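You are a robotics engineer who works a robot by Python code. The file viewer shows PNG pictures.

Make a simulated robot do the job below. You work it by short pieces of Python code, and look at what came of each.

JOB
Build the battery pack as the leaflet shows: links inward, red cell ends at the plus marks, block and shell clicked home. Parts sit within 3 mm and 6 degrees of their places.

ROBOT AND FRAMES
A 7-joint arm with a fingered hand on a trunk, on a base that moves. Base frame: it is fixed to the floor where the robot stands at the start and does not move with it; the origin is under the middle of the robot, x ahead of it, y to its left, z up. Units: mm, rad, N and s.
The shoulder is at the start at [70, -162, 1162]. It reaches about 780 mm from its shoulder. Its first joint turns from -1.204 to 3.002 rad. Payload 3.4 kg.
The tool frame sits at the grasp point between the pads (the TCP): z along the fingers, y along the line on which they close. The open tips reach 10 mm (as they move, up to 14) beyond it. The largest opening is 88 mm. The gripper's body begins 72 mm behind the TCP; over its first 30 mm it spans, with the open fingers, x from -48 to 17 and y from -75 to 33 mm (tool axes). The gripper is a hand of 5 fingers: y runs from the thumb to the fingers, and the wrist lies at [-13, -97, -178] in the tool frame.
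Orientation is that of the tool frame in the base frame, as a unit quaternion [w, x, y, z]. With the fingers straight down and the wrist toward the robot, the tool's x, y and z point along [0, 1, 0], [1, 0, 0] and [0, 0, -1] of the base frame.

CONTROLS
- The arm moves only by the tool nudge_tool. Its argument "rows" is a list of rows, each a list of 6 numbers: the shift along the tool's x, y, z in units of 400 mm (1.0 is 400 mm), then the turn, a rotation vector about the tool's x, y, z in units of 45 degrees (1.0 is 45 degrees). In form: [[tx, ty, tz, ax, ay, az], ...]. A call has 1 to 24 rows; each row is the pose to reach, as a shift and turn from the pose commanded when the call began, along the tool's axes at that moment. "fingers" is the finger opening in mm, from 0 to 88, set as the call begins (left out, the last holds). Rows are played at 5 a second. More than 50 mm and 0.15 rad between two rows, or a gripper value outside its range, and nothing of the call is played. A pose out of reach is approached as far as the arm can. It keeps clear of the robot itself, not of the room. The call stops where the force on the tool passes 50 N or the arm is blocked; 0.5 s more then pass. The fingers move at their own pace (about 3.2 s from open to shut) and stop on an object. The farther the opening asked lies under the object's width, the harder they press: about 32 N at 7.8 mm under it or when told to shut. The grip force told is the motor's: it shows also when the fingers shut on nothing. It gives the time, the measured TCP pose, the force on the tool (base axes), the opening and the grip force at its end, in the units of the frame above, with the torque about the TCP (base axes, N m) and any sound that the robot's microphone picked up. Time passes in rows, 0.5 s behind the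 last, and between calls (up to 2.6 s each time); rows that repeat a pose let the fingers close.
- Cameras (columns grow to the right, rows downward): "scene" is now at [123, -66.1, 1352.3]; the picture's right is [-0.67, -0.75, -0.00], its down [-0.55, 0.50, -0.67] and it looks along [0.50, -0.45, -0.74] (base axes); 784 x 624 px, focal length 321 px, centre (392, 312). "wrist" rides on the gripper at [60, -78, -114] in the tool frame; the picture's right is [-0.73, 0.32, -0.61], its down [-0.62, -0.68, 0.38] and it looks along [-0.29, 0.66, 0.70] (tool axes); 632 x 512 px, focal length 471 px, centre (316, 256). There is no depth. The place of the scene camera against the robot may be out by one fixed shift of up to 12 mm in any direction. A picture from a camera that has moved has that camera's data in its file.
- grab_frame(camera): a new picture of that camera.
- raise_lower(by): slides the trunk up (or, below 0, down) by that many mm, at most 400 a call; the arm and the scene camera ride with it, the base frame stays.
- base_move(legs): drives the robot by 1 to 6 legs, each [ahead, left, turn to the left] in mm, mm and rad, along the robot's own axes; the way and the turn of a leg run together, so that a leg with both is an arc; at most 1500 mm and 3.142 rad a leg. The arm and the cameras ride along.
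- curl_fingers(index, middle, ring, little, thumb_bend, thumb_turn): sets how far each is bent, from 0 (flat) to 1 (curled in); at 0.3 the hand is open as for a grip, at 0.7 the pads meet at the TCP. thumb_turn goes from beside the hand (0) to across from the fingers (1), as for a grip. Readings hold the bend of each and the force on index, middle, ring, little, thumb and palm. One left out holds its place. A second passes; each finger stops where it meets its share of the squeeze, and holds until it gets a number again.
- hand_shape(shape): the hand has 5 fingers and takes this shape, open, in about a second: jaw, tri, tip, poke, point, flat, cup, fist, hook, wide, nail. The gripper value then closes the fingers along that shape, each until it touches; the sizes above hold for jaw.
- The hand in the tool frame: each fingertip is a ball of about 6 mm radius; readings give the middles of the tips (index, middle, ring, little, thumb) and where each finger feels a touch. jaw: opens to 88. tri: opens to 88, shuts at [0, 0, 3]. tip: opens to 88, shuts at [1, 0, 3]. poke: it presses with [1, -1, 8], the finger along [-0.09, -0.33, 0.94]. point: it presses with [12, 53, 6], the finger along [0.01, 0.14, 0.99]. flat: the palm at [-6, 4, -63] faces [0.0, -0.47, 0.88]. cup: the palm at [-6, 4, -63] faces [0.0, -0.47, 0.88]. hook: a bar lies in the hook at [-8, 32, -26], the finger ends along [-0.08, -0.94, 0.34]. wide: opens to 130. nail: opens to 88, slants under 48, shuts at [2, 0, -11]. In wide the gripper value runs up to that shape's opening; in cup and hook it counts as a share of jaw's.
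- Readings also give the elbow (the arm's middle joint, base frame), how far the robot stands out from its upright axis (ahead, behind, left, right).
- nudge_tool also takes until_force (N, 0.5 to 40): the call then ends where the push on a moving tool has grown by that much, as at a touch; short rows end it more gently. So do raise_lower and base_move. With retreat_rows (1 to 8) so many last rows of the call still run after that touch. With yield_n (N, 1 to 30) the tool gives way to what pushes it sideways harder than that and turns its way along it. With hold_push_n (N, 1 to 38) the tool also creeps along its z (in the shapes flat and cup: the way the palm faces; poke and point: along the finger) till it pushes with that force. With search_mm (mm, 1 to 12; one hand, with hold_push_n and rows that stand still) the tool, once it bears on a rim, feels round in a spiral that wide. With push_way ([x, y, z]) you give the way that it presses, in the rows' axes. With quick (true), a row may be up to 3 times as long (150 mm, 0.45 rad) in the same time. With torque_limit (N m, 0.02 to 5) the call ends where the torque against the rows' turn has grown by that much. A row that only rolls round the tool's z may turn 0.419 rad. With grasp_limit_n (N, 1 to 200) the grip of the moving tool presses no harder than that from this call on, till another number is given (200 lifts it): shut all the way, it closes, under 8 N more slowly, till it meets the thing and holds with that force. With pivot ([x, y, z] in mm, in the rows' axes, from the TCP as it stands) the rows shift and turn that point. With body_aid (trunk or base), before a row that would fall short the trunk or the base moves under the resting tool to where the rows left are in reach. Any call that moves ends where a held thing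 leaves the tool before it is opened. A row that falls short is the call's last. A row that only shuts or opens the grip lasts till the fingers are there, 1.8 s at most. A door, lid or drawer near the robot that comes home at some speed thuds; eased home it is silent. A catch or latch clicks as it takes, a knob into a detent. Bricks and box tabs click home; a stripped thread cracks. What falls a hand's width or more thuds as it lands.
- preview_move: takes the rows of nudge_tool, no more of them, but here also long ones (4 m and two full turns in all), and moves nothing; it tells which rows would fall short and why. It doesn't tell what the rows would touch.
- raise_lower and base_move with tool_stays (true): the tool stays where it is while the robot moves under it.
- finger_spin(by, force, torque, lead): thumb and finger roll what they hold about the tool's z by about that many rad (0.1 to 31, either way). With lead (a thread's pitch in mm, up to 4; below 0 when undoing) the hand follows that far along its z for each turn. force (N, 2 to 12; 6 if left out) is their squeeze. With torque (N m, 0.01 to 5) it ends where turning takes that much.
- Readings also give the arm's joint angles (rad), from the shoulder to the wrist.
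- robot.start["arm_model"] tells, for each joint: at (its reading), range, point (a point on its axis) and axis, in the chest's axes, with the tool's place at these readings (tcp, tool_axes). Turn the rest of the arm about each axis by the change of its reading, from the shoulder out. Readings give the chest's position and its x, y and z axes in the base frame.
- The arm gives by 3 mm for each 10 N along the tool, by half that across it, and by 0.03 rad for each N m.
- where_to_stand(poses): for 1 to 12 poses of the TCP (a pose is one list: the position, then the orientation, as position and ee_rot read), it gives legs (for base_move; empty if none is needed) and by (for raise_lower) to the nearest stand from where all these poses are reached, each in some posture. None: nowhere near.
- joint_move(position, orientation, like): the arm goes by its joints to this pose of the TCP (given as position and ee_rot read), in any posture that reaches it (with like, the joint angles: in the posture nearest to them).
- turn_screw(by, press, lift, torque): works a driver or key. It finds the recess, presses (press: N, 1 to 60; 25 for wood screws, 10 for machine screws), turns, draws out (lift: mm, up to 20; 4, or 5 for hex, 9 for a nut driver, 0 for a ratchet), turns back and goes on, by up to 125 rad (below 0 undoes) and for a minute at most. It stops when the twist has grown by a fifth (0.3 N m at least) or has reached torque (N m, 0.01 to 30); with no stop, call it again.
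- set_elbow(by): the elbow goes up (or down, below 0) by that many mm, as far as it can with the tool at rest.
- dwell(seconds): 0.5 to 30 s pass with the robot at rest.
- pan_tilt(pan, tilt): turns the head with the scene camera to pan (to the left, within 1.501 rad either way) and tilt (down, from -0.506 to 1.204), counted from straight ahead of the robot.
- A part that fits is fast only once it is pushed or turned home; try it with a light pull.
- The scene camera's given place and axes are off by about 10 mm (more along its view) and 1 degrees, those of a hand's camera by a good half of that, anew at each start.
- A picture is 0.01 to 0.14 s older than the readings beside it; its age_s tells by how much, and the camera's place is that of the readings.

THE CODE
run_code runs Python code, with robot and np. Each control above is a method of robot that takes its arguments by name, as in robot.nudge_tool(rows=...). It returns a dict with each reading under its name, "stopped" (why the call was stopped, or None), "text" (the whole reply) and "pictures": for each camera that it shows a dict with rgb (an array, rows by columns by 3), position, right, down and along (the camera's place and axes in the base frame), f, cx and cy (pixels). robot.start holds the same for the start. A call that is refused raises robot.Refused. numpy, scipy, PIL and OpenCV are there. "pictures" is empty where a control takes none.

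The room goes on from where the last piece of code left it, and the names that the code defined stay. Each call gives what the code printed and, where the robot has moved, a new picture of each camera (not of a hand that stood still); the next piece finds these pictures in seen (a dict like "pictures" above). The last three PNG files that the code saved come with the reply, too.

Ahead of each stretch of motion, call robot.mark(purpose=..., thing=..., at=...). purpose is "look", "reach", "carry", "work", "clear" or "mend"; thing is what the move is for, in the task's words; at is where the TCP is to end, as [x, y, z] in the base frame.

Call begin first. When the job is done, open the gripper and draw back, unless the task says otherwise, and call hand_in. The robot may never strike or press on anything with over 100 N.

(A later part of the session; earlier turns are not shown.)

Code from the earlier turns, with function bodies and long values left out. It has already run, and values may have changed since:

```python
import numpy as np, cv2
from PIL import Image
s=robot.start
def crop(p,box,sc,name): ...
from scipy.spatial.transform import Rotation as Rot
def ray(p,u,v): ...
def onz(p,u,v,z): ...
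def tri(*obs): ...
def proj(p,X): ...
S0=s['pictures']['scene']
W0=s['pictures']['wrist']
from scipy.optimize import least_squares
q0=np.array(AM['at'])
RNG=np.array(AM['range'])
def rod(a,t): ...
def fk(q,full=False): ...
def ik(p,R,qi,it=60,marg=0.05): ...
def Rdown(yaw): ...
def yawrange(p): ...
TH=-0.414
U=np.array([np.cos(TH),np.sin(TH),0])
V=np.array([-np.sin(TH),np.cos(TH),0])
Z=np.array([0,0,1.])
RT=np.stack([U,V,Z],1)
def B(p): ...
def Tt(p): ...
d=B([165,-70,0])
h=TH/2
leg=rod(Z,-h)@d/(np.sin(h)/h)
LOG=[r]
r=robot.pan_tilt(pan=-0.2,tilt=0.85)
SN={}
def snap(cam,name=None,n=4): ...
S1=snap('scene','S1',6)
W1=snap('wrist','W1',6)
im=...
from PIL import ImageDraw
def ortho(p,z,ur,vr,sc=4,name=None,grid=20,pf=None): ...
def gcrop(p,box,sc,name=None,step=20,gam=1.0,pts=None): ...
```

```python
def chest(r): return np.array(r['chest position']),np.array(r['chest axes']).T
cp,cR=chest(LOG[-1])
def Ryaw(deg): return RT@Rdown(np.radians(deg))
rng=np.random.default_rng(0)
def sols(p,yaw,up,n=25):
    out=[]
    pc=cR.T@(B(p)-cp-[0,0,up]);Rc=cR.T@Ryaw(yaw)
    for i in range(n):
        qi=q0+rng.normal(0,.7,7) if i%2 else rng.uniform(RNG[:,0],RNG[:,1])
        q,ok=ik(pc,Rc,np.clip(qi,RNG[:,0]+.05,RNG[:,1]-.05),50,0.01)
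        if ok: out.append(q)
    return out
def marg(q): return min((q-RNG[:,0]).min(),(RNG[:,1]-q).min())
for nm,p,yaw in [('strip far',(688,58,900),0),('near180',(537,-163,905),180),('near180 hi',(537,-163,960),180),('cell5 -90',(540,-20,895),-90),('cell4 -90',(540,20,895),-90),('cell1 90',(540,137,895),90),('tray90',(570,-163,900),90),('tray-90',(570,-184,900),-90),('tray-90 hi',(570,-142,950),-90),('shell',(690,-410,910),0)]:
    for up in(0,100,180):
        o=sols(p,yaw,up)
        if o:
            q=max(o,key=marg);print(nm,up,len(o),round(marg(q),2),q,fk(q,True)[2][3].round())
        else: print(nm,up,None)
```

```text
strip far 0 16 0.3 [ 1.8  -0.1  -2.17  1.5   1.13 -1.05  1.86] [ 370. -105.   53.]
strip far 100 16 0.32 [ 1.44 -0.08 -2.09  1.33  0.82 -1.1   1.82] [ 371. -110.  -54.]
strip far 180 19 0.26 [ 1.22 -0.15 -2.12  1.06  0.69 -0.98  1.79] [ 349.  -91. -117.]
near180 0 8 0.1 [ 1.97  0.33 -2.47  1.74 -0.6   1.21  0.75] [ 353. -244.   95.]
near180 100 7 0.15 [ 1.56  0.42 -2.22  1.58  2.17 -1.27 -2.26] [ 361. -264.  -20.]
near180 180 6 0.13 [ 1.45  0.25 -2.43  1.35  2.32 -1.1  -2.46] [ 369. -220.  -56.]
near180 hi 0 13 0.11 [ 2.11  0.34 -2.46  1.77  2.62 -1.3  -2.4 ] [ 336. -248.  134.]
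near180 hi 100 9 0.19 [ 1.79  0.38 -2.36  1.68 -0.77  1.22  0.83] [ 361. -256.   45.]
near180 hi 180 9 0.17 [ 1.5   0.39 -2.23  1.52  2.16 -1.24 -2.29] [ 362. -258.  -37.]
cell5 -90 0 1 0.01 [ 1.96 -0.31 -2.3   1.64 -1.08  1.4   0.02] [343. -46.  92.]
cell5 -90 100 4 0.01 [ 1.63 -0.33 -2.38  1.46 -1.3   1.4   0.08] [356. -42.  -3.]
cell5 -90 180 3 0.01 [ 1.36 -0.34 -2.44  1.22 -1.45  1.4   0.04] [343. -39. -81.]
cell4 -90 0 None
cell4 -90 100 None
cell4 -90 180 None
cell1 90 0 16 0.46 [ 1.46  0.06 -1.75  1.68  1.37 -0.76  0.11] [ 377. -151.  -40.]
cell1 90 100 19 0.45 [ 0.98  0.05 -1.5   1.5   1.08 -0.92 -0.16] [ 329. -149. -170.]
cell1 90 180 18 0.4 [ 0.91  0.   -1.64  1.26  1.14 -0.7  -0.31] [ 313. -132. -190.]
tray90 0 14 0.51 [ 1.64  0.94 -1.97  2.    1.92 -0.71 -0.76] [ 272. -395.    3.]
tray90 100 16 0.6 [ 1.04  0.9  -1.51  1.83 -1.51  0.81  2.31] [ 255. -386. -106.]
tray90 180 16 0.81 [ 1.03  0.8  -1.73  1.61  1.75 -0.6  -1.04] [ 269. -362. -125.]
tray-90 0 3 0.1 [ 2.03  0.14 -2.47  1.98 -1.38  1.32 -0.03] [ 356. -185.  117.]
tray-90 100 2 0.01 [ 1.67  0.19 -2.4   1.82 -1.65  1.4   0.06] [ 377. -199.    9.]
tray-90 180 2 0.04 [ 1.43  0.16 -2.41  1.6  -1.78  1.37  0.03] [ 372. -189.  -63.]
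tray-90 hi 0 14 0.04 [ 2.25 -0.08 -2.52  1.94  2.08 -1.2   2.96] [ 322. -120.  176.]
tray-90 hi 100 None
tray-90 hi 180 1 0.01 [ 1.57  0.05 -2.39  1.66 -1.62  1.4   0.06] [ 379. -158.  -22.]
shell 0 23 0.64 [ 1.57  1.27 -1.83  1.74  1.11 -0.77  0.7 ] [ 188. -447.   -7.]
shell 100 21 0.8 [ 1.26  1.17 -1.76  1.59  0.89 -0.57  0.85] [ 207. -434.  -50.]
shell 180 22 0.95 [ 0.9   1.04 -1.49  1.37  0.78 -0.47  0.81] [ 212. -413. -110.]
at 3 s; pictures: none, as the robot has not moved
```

```python
from scipy.spatial.transform import Slerp
def q2R(q): return Rot.from_quat([q[1],q[2],q[3],q[0]]).as_matrix()
def R2q(R): x=Rot.from_matrix(R).as_quat();return [float(x[3]),float(x[0]),float(x[1]),float(x[2])]
def pose(r=None):
    r=r or LOG[-1];return np.array(r['position'],float),q2R(r['ee_rot'])
def yawof(R): y=RT.T@R[:,1];return np.degrees(np.arctan2(y[1],y[0]))
def show(r=None,full=False):
    r=r or LOG[-1];p,R=pose(r)
    print('t',r['clock'],'uvz',Tt(p),'cmd',Tt(CMD[0]),'yaw %.1f'%yawof(R),'zax',(RT.T@R[:,2]*100).round(1),'F',Tt(r['ft_force']),'w',r['grip_width'],'ff',r['finger forces'],'stop',r['stopped'])
    std={'clock','position','ee_rot','ft_force','moment','grip_width','finger_force','shape','bend','finger forces','fingertips','joint angles','elbow','trunk travel left (down, up)','robot x, y, heading','stands out','chest position','chest axes','head pan, tilt','stopped','text','pictures','cmd'}
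    for k in r:
        if k not in std: print('   ',k,':',r[k])
    if full: print('    tips',r['fingertips'],'q',r['joint angles'],'M',Tt(r['moment']),'trunk',r['trunk travel left (down, up)'])
CMD=list(pose())
def torows(P):
    return [np.r_[CMD[1].T@(p-CMD[0])/400,rv/(np.pi/4)].tolist() for p,R,rv in P]
def plan(wps,v=30,w=0.12,ease=True,blend=0):
    # wps: list of (uvz, yaw deg or R)
    ps=[CMD[0]];Rs=[CMD[1]]
    for p,R in wps:
        ps.append(B(p));Rs.append(Ryaw(R) if np.ndim(R)==0 else R)
    L=[max(np.linalg.norm(ps[i+1]-ps[i])/v,Rot.from_matrix(Rs[i].T@Rs[i+1]).magnitude()/w,1e-3) for i in range(len(wps))]
    c=np.r_[0,np.cumsum(L)];sl=Slerp(c,Rot.from_matrix(np.array(Rs)));ps=np.array(ps)
    n=int(np.ceil(c[-1]))
    if ease and n>=3:
        n+=1;wt=np.ones(n);wt[0]=wt[-1]=.5
    else: wt=np.ones(n)
    ts=np.cumsum(wt)/wt.sum()*c[-1];ts[-1]=c[-1]
    f=lambda t:np.array([np.interp(t,c,ps[:,k]) for k in range(3)])
    out=[];prev=np.zeros(3)
    for t in ts:
        b=min(blend,t,c[-1]-t)
        p=np.mean([f(t+x) for x in np.linspace(-b,b,9)],0)
        R=sl(min(t,c[-1])).as_matrix();rv=Rot.from_matrix(CMD[1].T@R).as_rotvec()
        a=np.linalg.norm(rv)
        if a>1e-6:
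            alt=rv*(a-2*np.pi)/a
            if np.linalg.norm(alt-prev)<np.linalg.norm(rv-prev):rv=alt
        prev=rv;out.append((p,R,rv))
    return out
def go(wps,v=30,w=0.12,hold=0,blend=0,full=False,**kw):
    P=plan(wps,v,w,blend=blend);P=P+[P[-1]]*hold
    assert len(P)<=24,len(P)
    r=robot.nudge_tool(rows=torows(P),**kw);r.pop('pictures',None)
    if r['stopped'] or any(k in kw for k in('hold_push_n','yield_n')): CMD[0]=pose(r)[0];CMD[1]=P[-1][1] if Rot.from_matrix(pose(r)[1].T@P[-1][1]).magnitude()<0.02 else pose(r)[1]
    else: CMD[0],CMD[1]=P[-1][0],P[-1][1]
    r['cmd']=(CMD[0].copy(),CMD[1].copy());LOG.append(r);show(r,full);return r
def call(name,full=False,**kw):
    r=getattr(robot,name)(**kw);r.pop('pictures',None);r['cmd']=(CMD[0].copy(),CMD[1].copy());LOG.append(r);show(r,full);return r
def prev(wps,v=60,w=0.3):
    P=plan(wps,v,w,ease=False);r=robot.preview_move(rows=torows(P));print(len(P),r['text']);return r
robot.mark(purpose='reach',thing='far link strip',at=B([688,58,900]).tolist())
call('hand_shape',shape='tri',full=True)
go([((610,-10,1070),0)],fingers=50,full=True)
snap('wrist','W2');snap('scene','S2')
call('raise_lower',by=100,tool_stays=True,full=True)
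snap('wrist','W3');snap('scene','S3');
```

```text
t 4.3 uvz [ 560.67  -57.19 1161.7 ] cmd [ 560.76  -57.15 1161.6 ] yaw 0.3 zax [  -0.1    0.3 -100. ] F [-0.27 -0.12  0.6 ] w 86.3 ff [0.0, 0.1, 0.0, 0.1, 0.0, 0.0] stop None
    tips [[6.6, 48.7, 1.7], [-6.7, 50.4, 3.5], [-21.3, -5.6, -43.0], [-29.3, -6.8, -47.7], [0.1, -49.8, 0.6]] q [2.382, 0.424, -1.737, 2.126, 1.649, -1.408, 1.686] M [ 0.02 -0.01  0.01] trunk [-648.0, 292.0]
t 6.4 uvz [ 609.06   -8.73 1069.5 ] cmd [ 610.  -10. 1070.] yaw 0.3 zax [  -0.1    0.3 -100. ] F [-0.68 -0.19  0.5 ] w 48.8 ff [0.0, 0.0, 0.1, 0.0, 0.0, 0.0] stop None
    joints allow a turn about the tool's z of : [1.047, -2.443]
    tips [[6.7, 32.1, 3.2], [-6.9, 31.4, 3.1], [-20.9, -6.2, -47.4], [-31.9, -7.1, -51.8], [-0.2, -31.1, 3.2]] q [2.29, 0.178, -2.012, 2.014, 1.447, -1.154, 1.85] M [ 0.02 -0.01  0.  ] trunk [-648.0, 292.0]
t 8.6 uvz [ 608.96   -7.24 1068.4 ] cmd [ 610.  -10. 1070.] yaw -0.1 zax [  -0.2    0.4 -100. ] F [-0.22 -0.75 -0.3 ] w 48.8 ff [0.1, 0.1, 0.0, 0.0, 0.0, 0.0] stop None
    tips [[6.7, 32.1, 3.2], [-6.9, 31.4, 3.1], [-20.9, -6.2, -47.4], [-31.9, -7.1, -51.8], [-0.2, -31.1, 3.2]] q [2.098, 0.089, -2.159, 2.058, 1.154, -1.119, 2.11] M [ 0.   -0.01  0.02] trunk [-748.0, 192.0]
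at 9 s; pictures: scene, wrist
```

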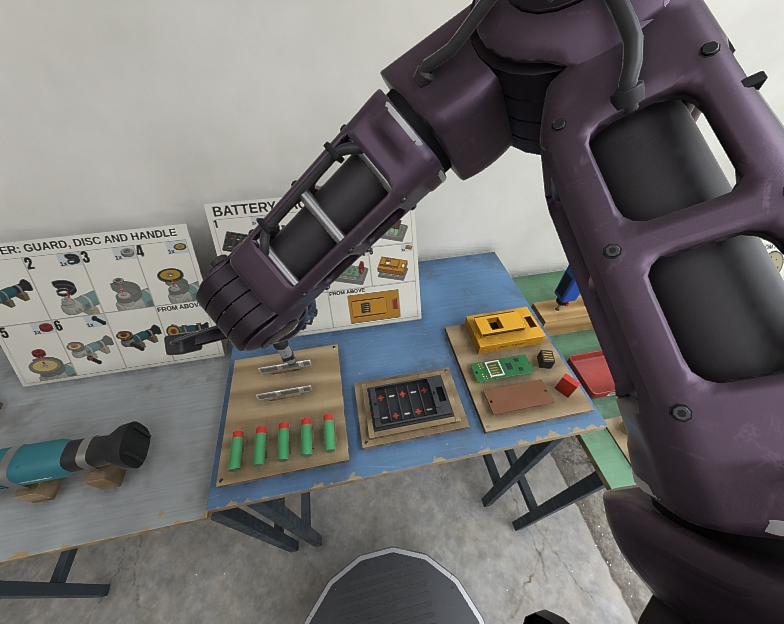

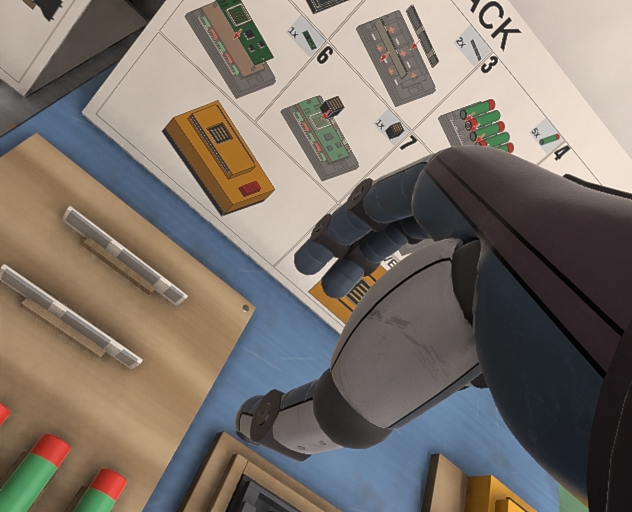

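```python
go([((668,45,975),0)],fingers=30,full=True)
snap('wrist','W4');snap('scene','S4');
gcrop(SN['W3'],(0,190,270,380),5,'a.png')
gcrop(SN['W4'],(0,200,400,512),3.5,'b.png')
```

```text
t 10.2 uvz [667.   47.1 974.4] cmd [668.  45. 975.] yaw -0.1 zax [  -0.2    0.1 -100. ] F [-0.79 -0.68  0.3 ] w 29.5 ff [0.0, 0.0, 0.0, 0.0, 0.1, 0.0] stop None
    joints allow a turn about the tool's z of : [0.873, -1.047]
    tips [[6.9, 21.3, 2.1], [-7.6, 20.7, 2.8], [-19.9, -5.6, -46.0], [-30.5, -6.8, -51.9], [-0.6, -21.9, 2.2]] q [1.686, -0.038, -2.105, 1.6, 0.972, -1.155, 1.925] M [ 0.   -0.01  0.05] trunk [-748.0, 192.0]
at 10 s; pictures: scene, wrist, a.png, b.png
```

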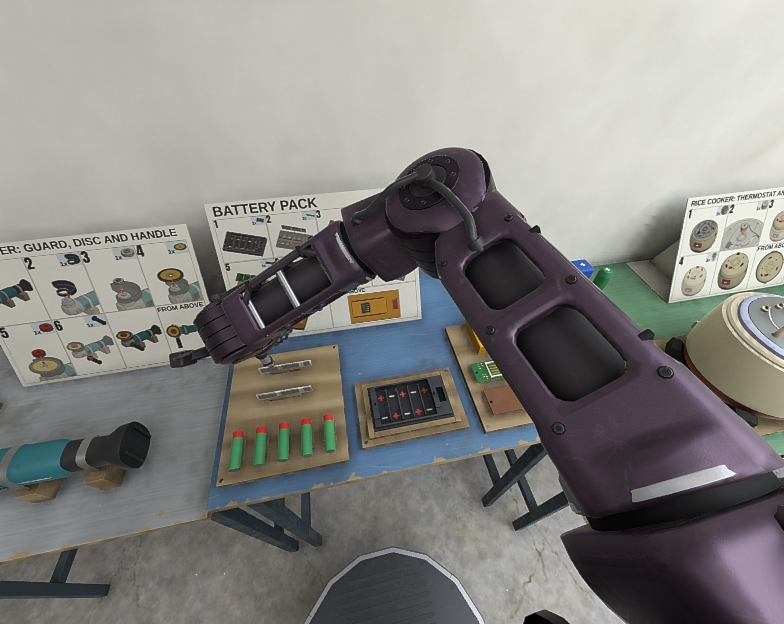

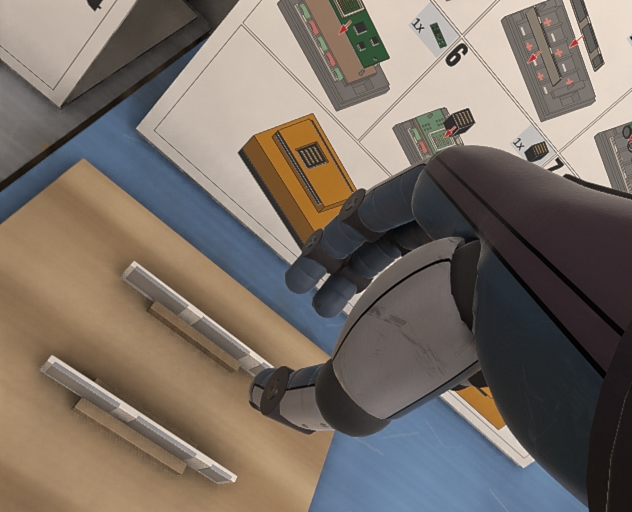

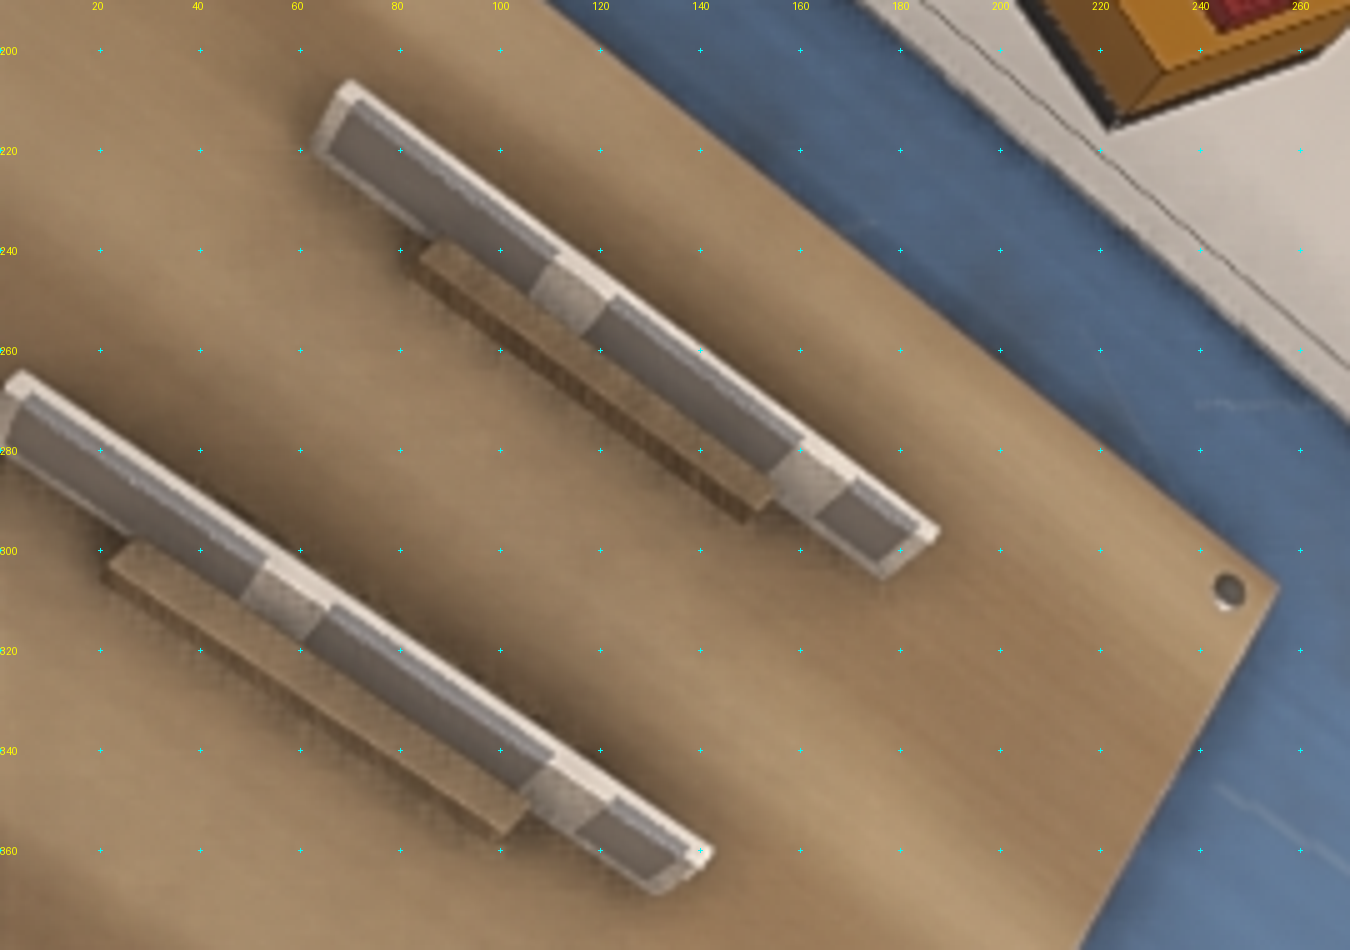

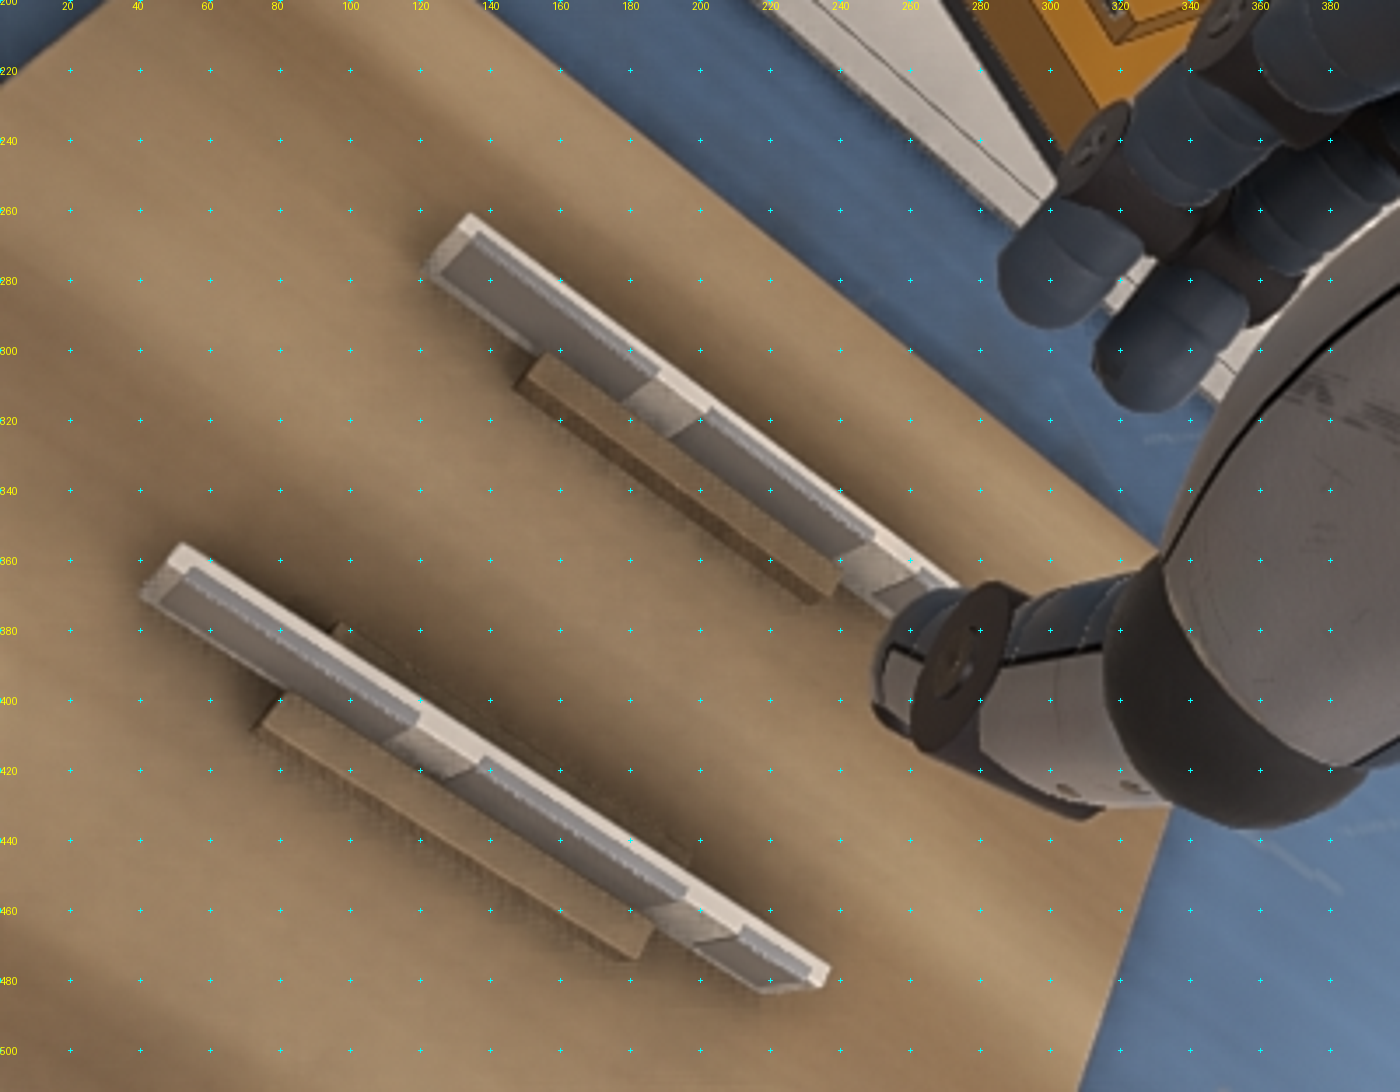

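```python
from scipy.sparse import lil_matrix
for nm,p in(('W0',W0),('S0',S0)):
    p=dict(p);p['last']={k:v for k,v in s.items() if k!='pictures'};SN[nm]=p
OBS={}
def ob(pt,**kw):
    OBS.setdefault(pt,{}).update(kw)
ob('fL',W1=(33.3,185.8),W3=(70,205.7),W4=(134.2,260.5))
ob('fR',W1=(131.3,261.2),W3=(188.2,296))
ob('fLb',W1=(27.7,198),W3=(62.3,220),W4=(121.7,276.8))
ob('fRb',W1=(123.3,269.8),W3=(176.5,305.8))
ob('nL',W3=(4,263.7),W4=(51.7,354.7))
ob('nR',W1=(89.3,308.3),W3=(143,360),W4=(237.2,476.5))
ob('nRb',W1=(81.7,317),W3=(131.5,369),W4=(218,484))
ob('screwFR',W1=(185,275.5),W3=(245.7,308),S1=(326.8,318.6),S0=(323.4,267.3))
ob('screwNL',W0=(221.5,354.3),S1=(193.5,462),S0=(230.5,373.6))
ob('bcR',W1=(194.3,275.5),W3=(256,307.3),S1=(331,315))
ob('fl2',W1=(108,245.7),W3=(160.7,278),W4=(250,353))
ob('nl2',W1=(63,293),W3=(111,341),W4=(196.7,455.3))
ob('p1',W1=(176.8,442),S1=(379.3,371.3),S0=(373,299.2))
ob('p2',W1=(171.2,500.5),S1=(396.1,390.3),S0=(388.4,310.3))
ob('m1',W1=(151,488),S1=(383.2,392.6),S0=(379,313))
ob('m2',W1=(196,454.5),S1=(391.4,369.1),S0=(382.8,296.8))
def camR(p): 
    M=np.stack([p['right'],p['down'],p['along']],1);u,_,vt=np.linalg.svd(M);return u@vt
# nominal cam in tool
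for n in('W0','W1','W2','W3','W4'):
    p=SN[n];x,R=pose(p['last']);print(n,R.T@(p['position']-x),Rot.from_matrix(R.T@camR(p)).as_rotvec(degrees=True))
p=SN['W4'];x,R=pose(p['last'])
print(proj(p,np.array(p['last']['fingertips'])@R.T+x))
def handmask():
    m=np.full((512,632),255,np.uint8)
    cv2.fillPoly(m,[np.array([[632,160],[450,130],[300,215],[270,290],[190,470],[200,512],[632,512]])],0);return m
sift=cv2.SIFT_create(contrastThreshold=0.02)
FE={}
def feats(n):
    if n not in FE:
        g=cv2.cvtColor(SN[n]['rgb'],cv2.COLOR_RGB2GRAY)
        k,d=sift.detectAndCompute(g,handmask() if n[0]=='W' else None);FE[n]=(np.array([q.pt for q in k])+.25,d)
    return FE[n]
def match(a,b,mx=25,tol=4):
    (ka,da),(kb,db)=feats(a),feats(b);c=0;used=[]
    ms=sorted([(m.distance/n.distance,m) for m,n in cv2.BFMatcher().knnMatch(da,db,k=2)],key=lambda t:t[0])
    for ra,m in ms:
        if ra>.7 or c>=mx:break
        A,Bb=ka[m.queryIdx],kb[m.trainIdx]
        if any(np.linalg.norm(A-u)<14 for u in used):continue
        x,e=tri((SN[a],*A),(SN[b],*Bb))
        if e[0]<tol and 780<x[2]<1200 and np.linalg.norm(x-SN[a]['position'])<1000:
            OBS[f'_{a}{b}{c}']={a:tuple(A),b:tuple(Bb)};c+=1;used.append(A)
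    print(a,b,c)
for a,b in[('W1','W2'),('W1','W3'),('W3','W4'),('W2','W4'),('W1','W4')]:match(a,b)
match('S0','S1',tol=10);match('S1','S3',tol=10)
gcrop(SN['W3'],(220,220,400,470),5,'a.png')
gcrop(SN['W1'],(300,190,400,290),6,'b.png')
```

```text
W0 [  58.94  -77.03 -113.91] [-39.31  45.77 136.12]
W1 [  57.9   -77.96 -113.6 ] [-39.22  45.6  136.2 ]
W2 [  59.28  -78.56 -113.59] [-39.28  45.65 136.04]
W3 [  56.85  -76.99 -114.01] [-39.37  45.66 136.17]
W4 [  59.5   -77.14 -113.61] [-39.25  45.57 136.08]
[[315.78 285.61]
 [344.09 312.63]
 [476.23 363.49]
 [523.27 386.34]
 [285.52 411.01]]
W1 W2 25
W1 W3 25
W3 W4 25
W2 W4 25
W1 W4 25
S0 S1 25
S1 S3 25
at 10 s; pictures: a.png, b.png
```

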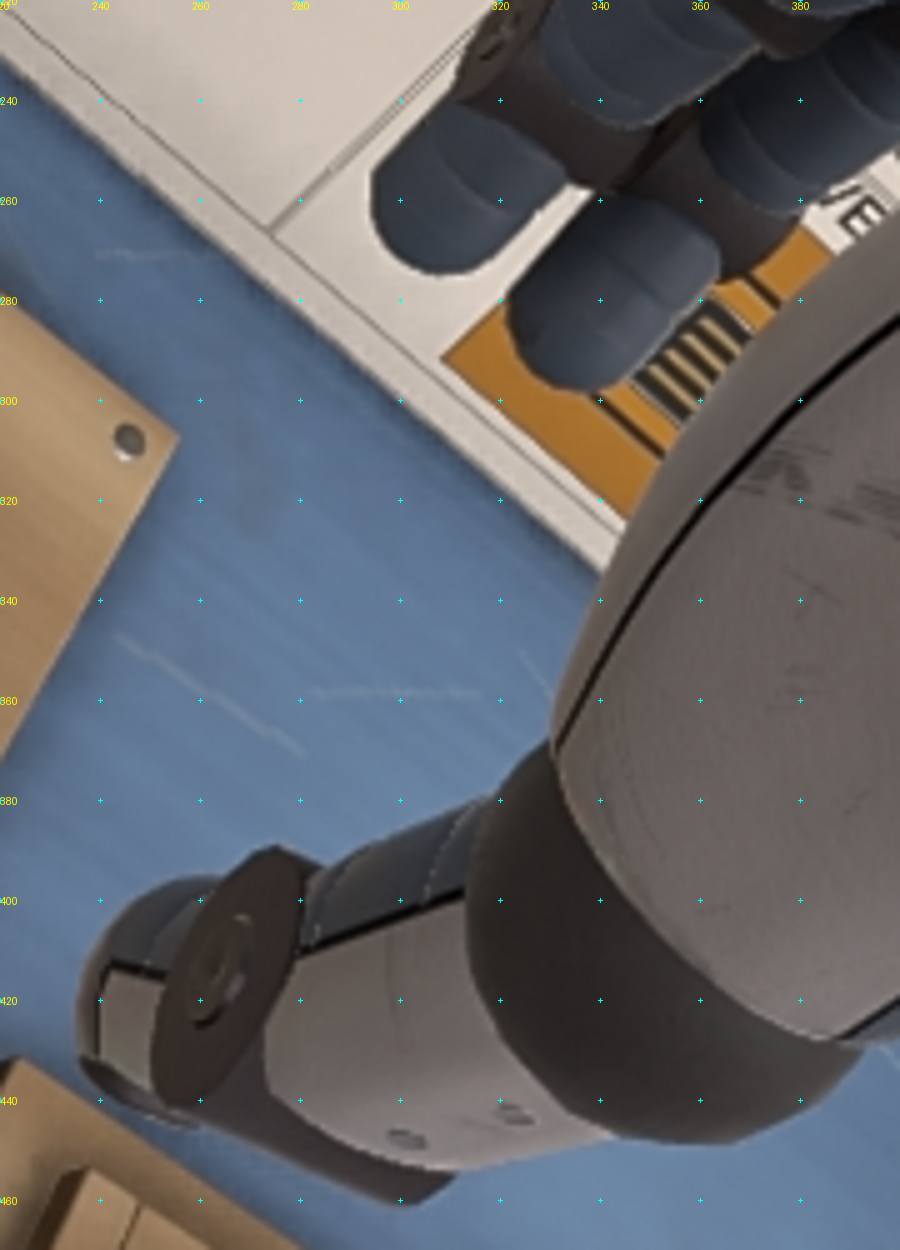

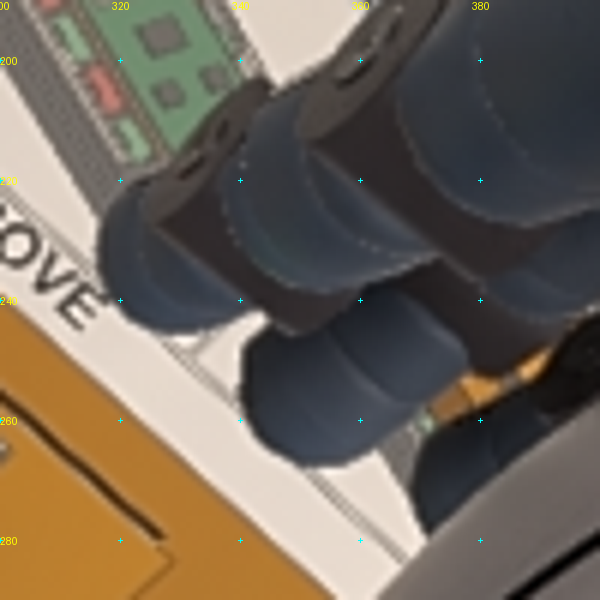

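```python
CT=np.array([60,-78,-114.]);CR=Rot.from_rotvec([-39.29,45.65,136.12],degrees=True).as_matrix()
def tcpc(p):  # tool pose from camera data
    R=camR(p)@CR.T;return p['position']-R@CT,R
TIPS=[('W4',0,(299.5,279)),('W4',1,(326.7,303)),('W3',0,(308.5,260.3)),('W3',1,(336,283.3)),('W1',0,(330,231.7)),('W1',1,(353.7,254)),('W3',4,(258,421)),('W4',4,(271,392))]
CAL={'W':np.zeros(8),'S':np.zeros(8)};DP={};PTS={}
def cammodel(n,cal=None,dp=None):
    p=SN[n];cal=CAL[n[0]] if cal is None else cal;dp=DP.get(n,np.zeros(6)) if dp is None else dp
    if '_R' not in p:p['_R']=camR(p)
    R=p['_R'];o=p['position']+R@cal[:3]
    dR=Rot.from_rotvec(dp[3:]).as_matrix()
    c=p['position']-R@CR.T@CT if n[0]=='W' else o
    o=c+dR@(o-c)+dp[:3]
    return o,dR@R@Rot.from_rotvec(cal[3:6]).as_matrix(),p['f']*(1+cal[6]),cal[7],np.array([p['cx'],p['cy']])
def pj(cm,X):
    o,R,f,k,c=cm;d=(np.array(X,float)-o)@R;xy=d[...,:2]/d[...,2:];return c+f*xy*(1+k*(xy**2).sum(-1,keepdims=True))
def P_(n,uvz): return pj(cammodel(n),np.array(uvz,float)@RT.T)
def ray2(n,u,v):
    o,R,f,k,c=cammodel(n);xy0=(np.array([u,v])-c)/f;xy=xy0
    for i in range(8):xy=xy0/(1+k*(xy**2).sum())
    d=R@np.r_[xy,1];return Tt(o),Tt(d/np.linalg.norm(d))
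def atz(n,u,v,z,ax=2):
    o,d=ray2(n,u,v);return o+d*(z-o[ax])/d[ax]
def tri2(**kw):
    A=np.zeros((3,3));b=np.zeros(3)
    for n,uv in kw.items():
        o,d=ray2(n,*uv);M=np.eye(3)-np.outer(d,d);A+=M;b+=M@o
    x=np.linalg.solve(A,b)
    x=least_squares(lambda x:np.concatenate([P_(n,x)-uv for n,uv in kw.items()]),x).x
    return x,{n:(P_(n,x)-uv).round(1).tolist() for n,uv in kw.items()}
SIGP=[.7,.0025];TIPSIG=[2.5,6]
def BA(verbose=True):
    pts=[k for k in OBS if len(OBS[k])>1];ims=sorted({n for k in pts for n in OBS[k]});ii={n:i for i,n in enumerate(ims)}
    X0=[B(PTS[k]) if k in PTS else B(tri2(**OBS[k])[0]) for k in pts]
    x0=np.r_[CAL['W'],CAL['S'],np.concatenate([DP.get(n,np.zeros(6)) for n in ims]),np.ravel(X0)];o1=16;o2=16+6*len(ims)
    per={n:([j for j,k in enumerate(pts) if n in OBS[k]],np.array([OBS[k][n] for k in pts if n in OBS[k]])) for n in ims}
    sg=np.r_[[5]*3,[.01]*3,.005,.02,[12]*3,[.02]*3,.005,.02,np.concatenate([[SIGP[0]]*3+[SIGP[1]]*3 if n[0]=='W' else [2]*3+[.004]*3 for n in ims])]
    tp=[]
    for n,i,uv in TIPS:
        x,R=tcpc(SN[n]);tp.append((n,x+R@np.array(SN[n]['last']['fingertips'][i]),np.array(uv),TIPSIG[i==4]))
    def res(x):
        cal={'W':x[:8],'S':x[8:16]};X=x[o2:].reshape(-1,3);out=[x[:o2]/sg]
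        for n in ims:
            j,uv=per[n];e=(pj(cammodel(n,cal[n[0]],x[o1+6*ii[n]:o1+6*ii[n]+6]),X[j])-uv).ravel()/.5
            out.append(np.sign(e)*np.sqrt(4*np.log1p(e*e/4)))
        for n,Xt,uv,sig in tp: out.append((pj(cammodel(n,cal['W'],np.zeros(6)),Xt)-uv)/sig)
        return np.concatenate(out)
    m=len(res(x0));S=lil_matrix((m,len(x0)),dtype=int)
    for i in range(o2):S[i,i]=1
    r_=o2
    for n in ims:
        for j in per[n][0]:
            c=0 if n[0]=='W' else 8
            S[r_:r_+2,c:c+8]=1;S[r_:r_+2,o1+6*ii[n]:o1+6*ii[n]+6]=1;S[r_:r_+2,o2+3*j:o2+3*j+3]=1;r_+=2
    S[r_:,:8]=1
    from scipy.optimize._numdiff import approx_derivative,group_columns
    import scipy.sparse as sp, scipy.sparse.linalg as spl
    S=S.tocsr();g=group_columns(S);x=x0;lam=1e-4;f=res(x)
    for it in range(40):
        J=approx_derivative(res,x,method='2-point',abs_step=1e-6,sparsity=(S,g));H=(J.T@J).tocsc()
        for k in range(8):
            dx=spl.spsolve(H+lam*sp.diags(H.diagonal()),-J.T@f);f2=res(x+dx)
            if f2@f2<f@f:break
            lam*=8
        else:break
        imp=f@f-f2@f2;x=x+dx;f=f2;lam/=10
        if imp<.01:break
    CAL['W'],CAL['S']=x[:8],x[8:16]
    for n in ims:DP[n]=x[o1+6*ii[n]:o1+6*ii[n]+6]
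    for j,k in enumerate(pts):PTS[k]=Tt(x[o2+3*j:o2+3*j+3])
    C=np.linalg.inv(H.toarray());sd=np.sqrt(np.diag(C))
    print('cost',round(f@f),'m',m,'it',it)
    sc=np.array([1,1,1,57.3,57.3,57.3,100,100])
    print('W',CAL['W']*sc,'sd',sd[:8]*sc);print('S',CAL['S']*sc)
    if verbose:
        for n in ims:print(n,Tt(DP[n][:3]),Tt(DP[n][3:])*57.3)
        for j,k in enumerate(pts):
            if k[0]!='_':print(k,PTS[k],'sd',sd[o2+3*j:o2+3*j+3].round(1),'res',max(round(float(np.linalg.norm(P_(n,PTS[k])-uv)),1) for n,uv in OBS[k].items()))
BA()
for n in('W2','W3','W4'):print(n,Tt(tcpc(SN[n])[0]),Tt(SN[n]['last']['position']),Tt(SN[n]['last']['cmd'][0]))
```

```text
cost 68 m 872 it 5
W [ 5.59  3.6  -6.59  0.53  0.01  0.19 -0.2   0.49] sd [0.97 1.06 2.75 0.32 0.29 0.33 0.48 0.59]
S [ 4.83  3.26 13.6   0.05  0.63  0.59  0.12  0.17]
S0 [-0.22  0.49 -0.01] [-0.    0.02 -0.02]
S1 [ 0.4  -0.67 -0.33] [-0.    0.01  0.01]
S3 [ 0.02  0.04 -0.  ] [ 0.   -0.03 -0.02]
W0 [-0.   -0.01 -0.  ] [-0.  0. -0.]
W1 [ 0.45 -0.04  0.12] [-0.05 -0.08  0.04]
W2 [0.18 0.02 0.06] [ 0.04 -0.04 -0.09]
W3 [-0.83  0.4   0.07] [-0.02  0.08  0.09]
W4 [ 0.18 -0.35 -0.2 ] [ 0.06  0.01 -0.01]
fL [713.51 100.13 869.52] sd [2.  1.9 3.2] res 0.2
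fR [711.9   -3.88 868.85] sd [2.6 2.3 4.7] res 0.1
fLb [710.7   99.51 852.22] sd [2.1 1.9 3.4] res 0.5
fRb [709.6   -3.47 850.32] sd [2.7 2.3 5.1] res 0.3
nL [653.81 101.04 868.94] sd [1.9 1.9 3.5] res 0.0
nR [652.45  -3.11 867.69] sd [1.7 1.9 2.6] res 0.1
nRb [649.58  -2.84 850.26] sd [1.7 2.  2.7] res 0.2
screwFR [746.92 -53.99 849.62] sd [2.5 2.4 4.2] res 0.4
screwNL [514.56 153.55 850.61] sd [4.2 2.6 6.7] res 0.1
bcR [754.16 -62.06 849.42] sd [2.7 2.6 4.4] res 0.2
fl2 [710.36  20.64 868.8 ] sd [1.8 1.9 2.8] res 0.2
nl2 [650.49  21.24 868.78] sd [1.6 1.9 2.7] res 0.5
p1 [ 603.54 -133.23  854.94] sd [2.  2.5 4.7] res 0.1
p2 [ 562.61 -153.79  855.09] sd [2.  2.6 4.8] res 0.2
m1 [ 563.03 -133.13  854.51] sd [1.9 2.4 4.7] res 0.4
m2 [ 603.27 -154.53  855.23] sd [2.1 2.7 4.9] res 0.1
W2 [ 608.58   -9.4  1069.11] [ 609.06   -8.73 1069.5 ] [ 610.  -10. 1070.]
W3 [ 609.94  -10.55 1068.46] [ 608.96   -7.24 1068.4 ] [ 610.  -10. 1070.]
W4 [667.79  46.63 973.93] [667.   47.1 974.4] [668.  45. 975.]
at 10 s; pictures: none, as the robot has not moved
```

```python
robot.mark(purpose='reach',thing='far link strip',at=B([711,48,866]).tolist())
go([((711,47.5,895),-0.8)],v=25,fingers=20,full=True)
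snap('wrist','W5');
gcrop(SN['W5'],(120,240,420,500),4.5,'a.png')
gcrop(SN['W2'],(180,420,340,512),8,'b.png',gam=.6,step=10)
gcrop(SN['W1'],(100,380,250,512),8,'c.png',gam=.6,step=10)
```

```text
t 11.6 uvz [709.62  50.53 893.  ] cmd [711.   47.5 895. ] yaw -0.5 zax [  -0.1   -0.2 -100. ] F [-0.22  0.01  1.1 ] w 20.2 ff [0.0, 0.1, 0.0, 0.0, 0.0, 0.1] stop None
    joints allow a turn about the tool's z of : [0.698, -0.873]
    tips [[7.7, 14.2, 2.9], [-7.4, 16.4, 3.1], [-20.8, -6.0, -47.4], [-30.8, -6.7, -52.4], [0.1, -16.6, 2.4]] q [1.339, -0.045, -1.953, 1.232, 0.745, -1.115, 1.677] M [-0.01 -0.01  0.  ] trunk [-748.0, 192.0]
at 12 s; pictures: scene, wrist, a.png, b.png, c.png
```

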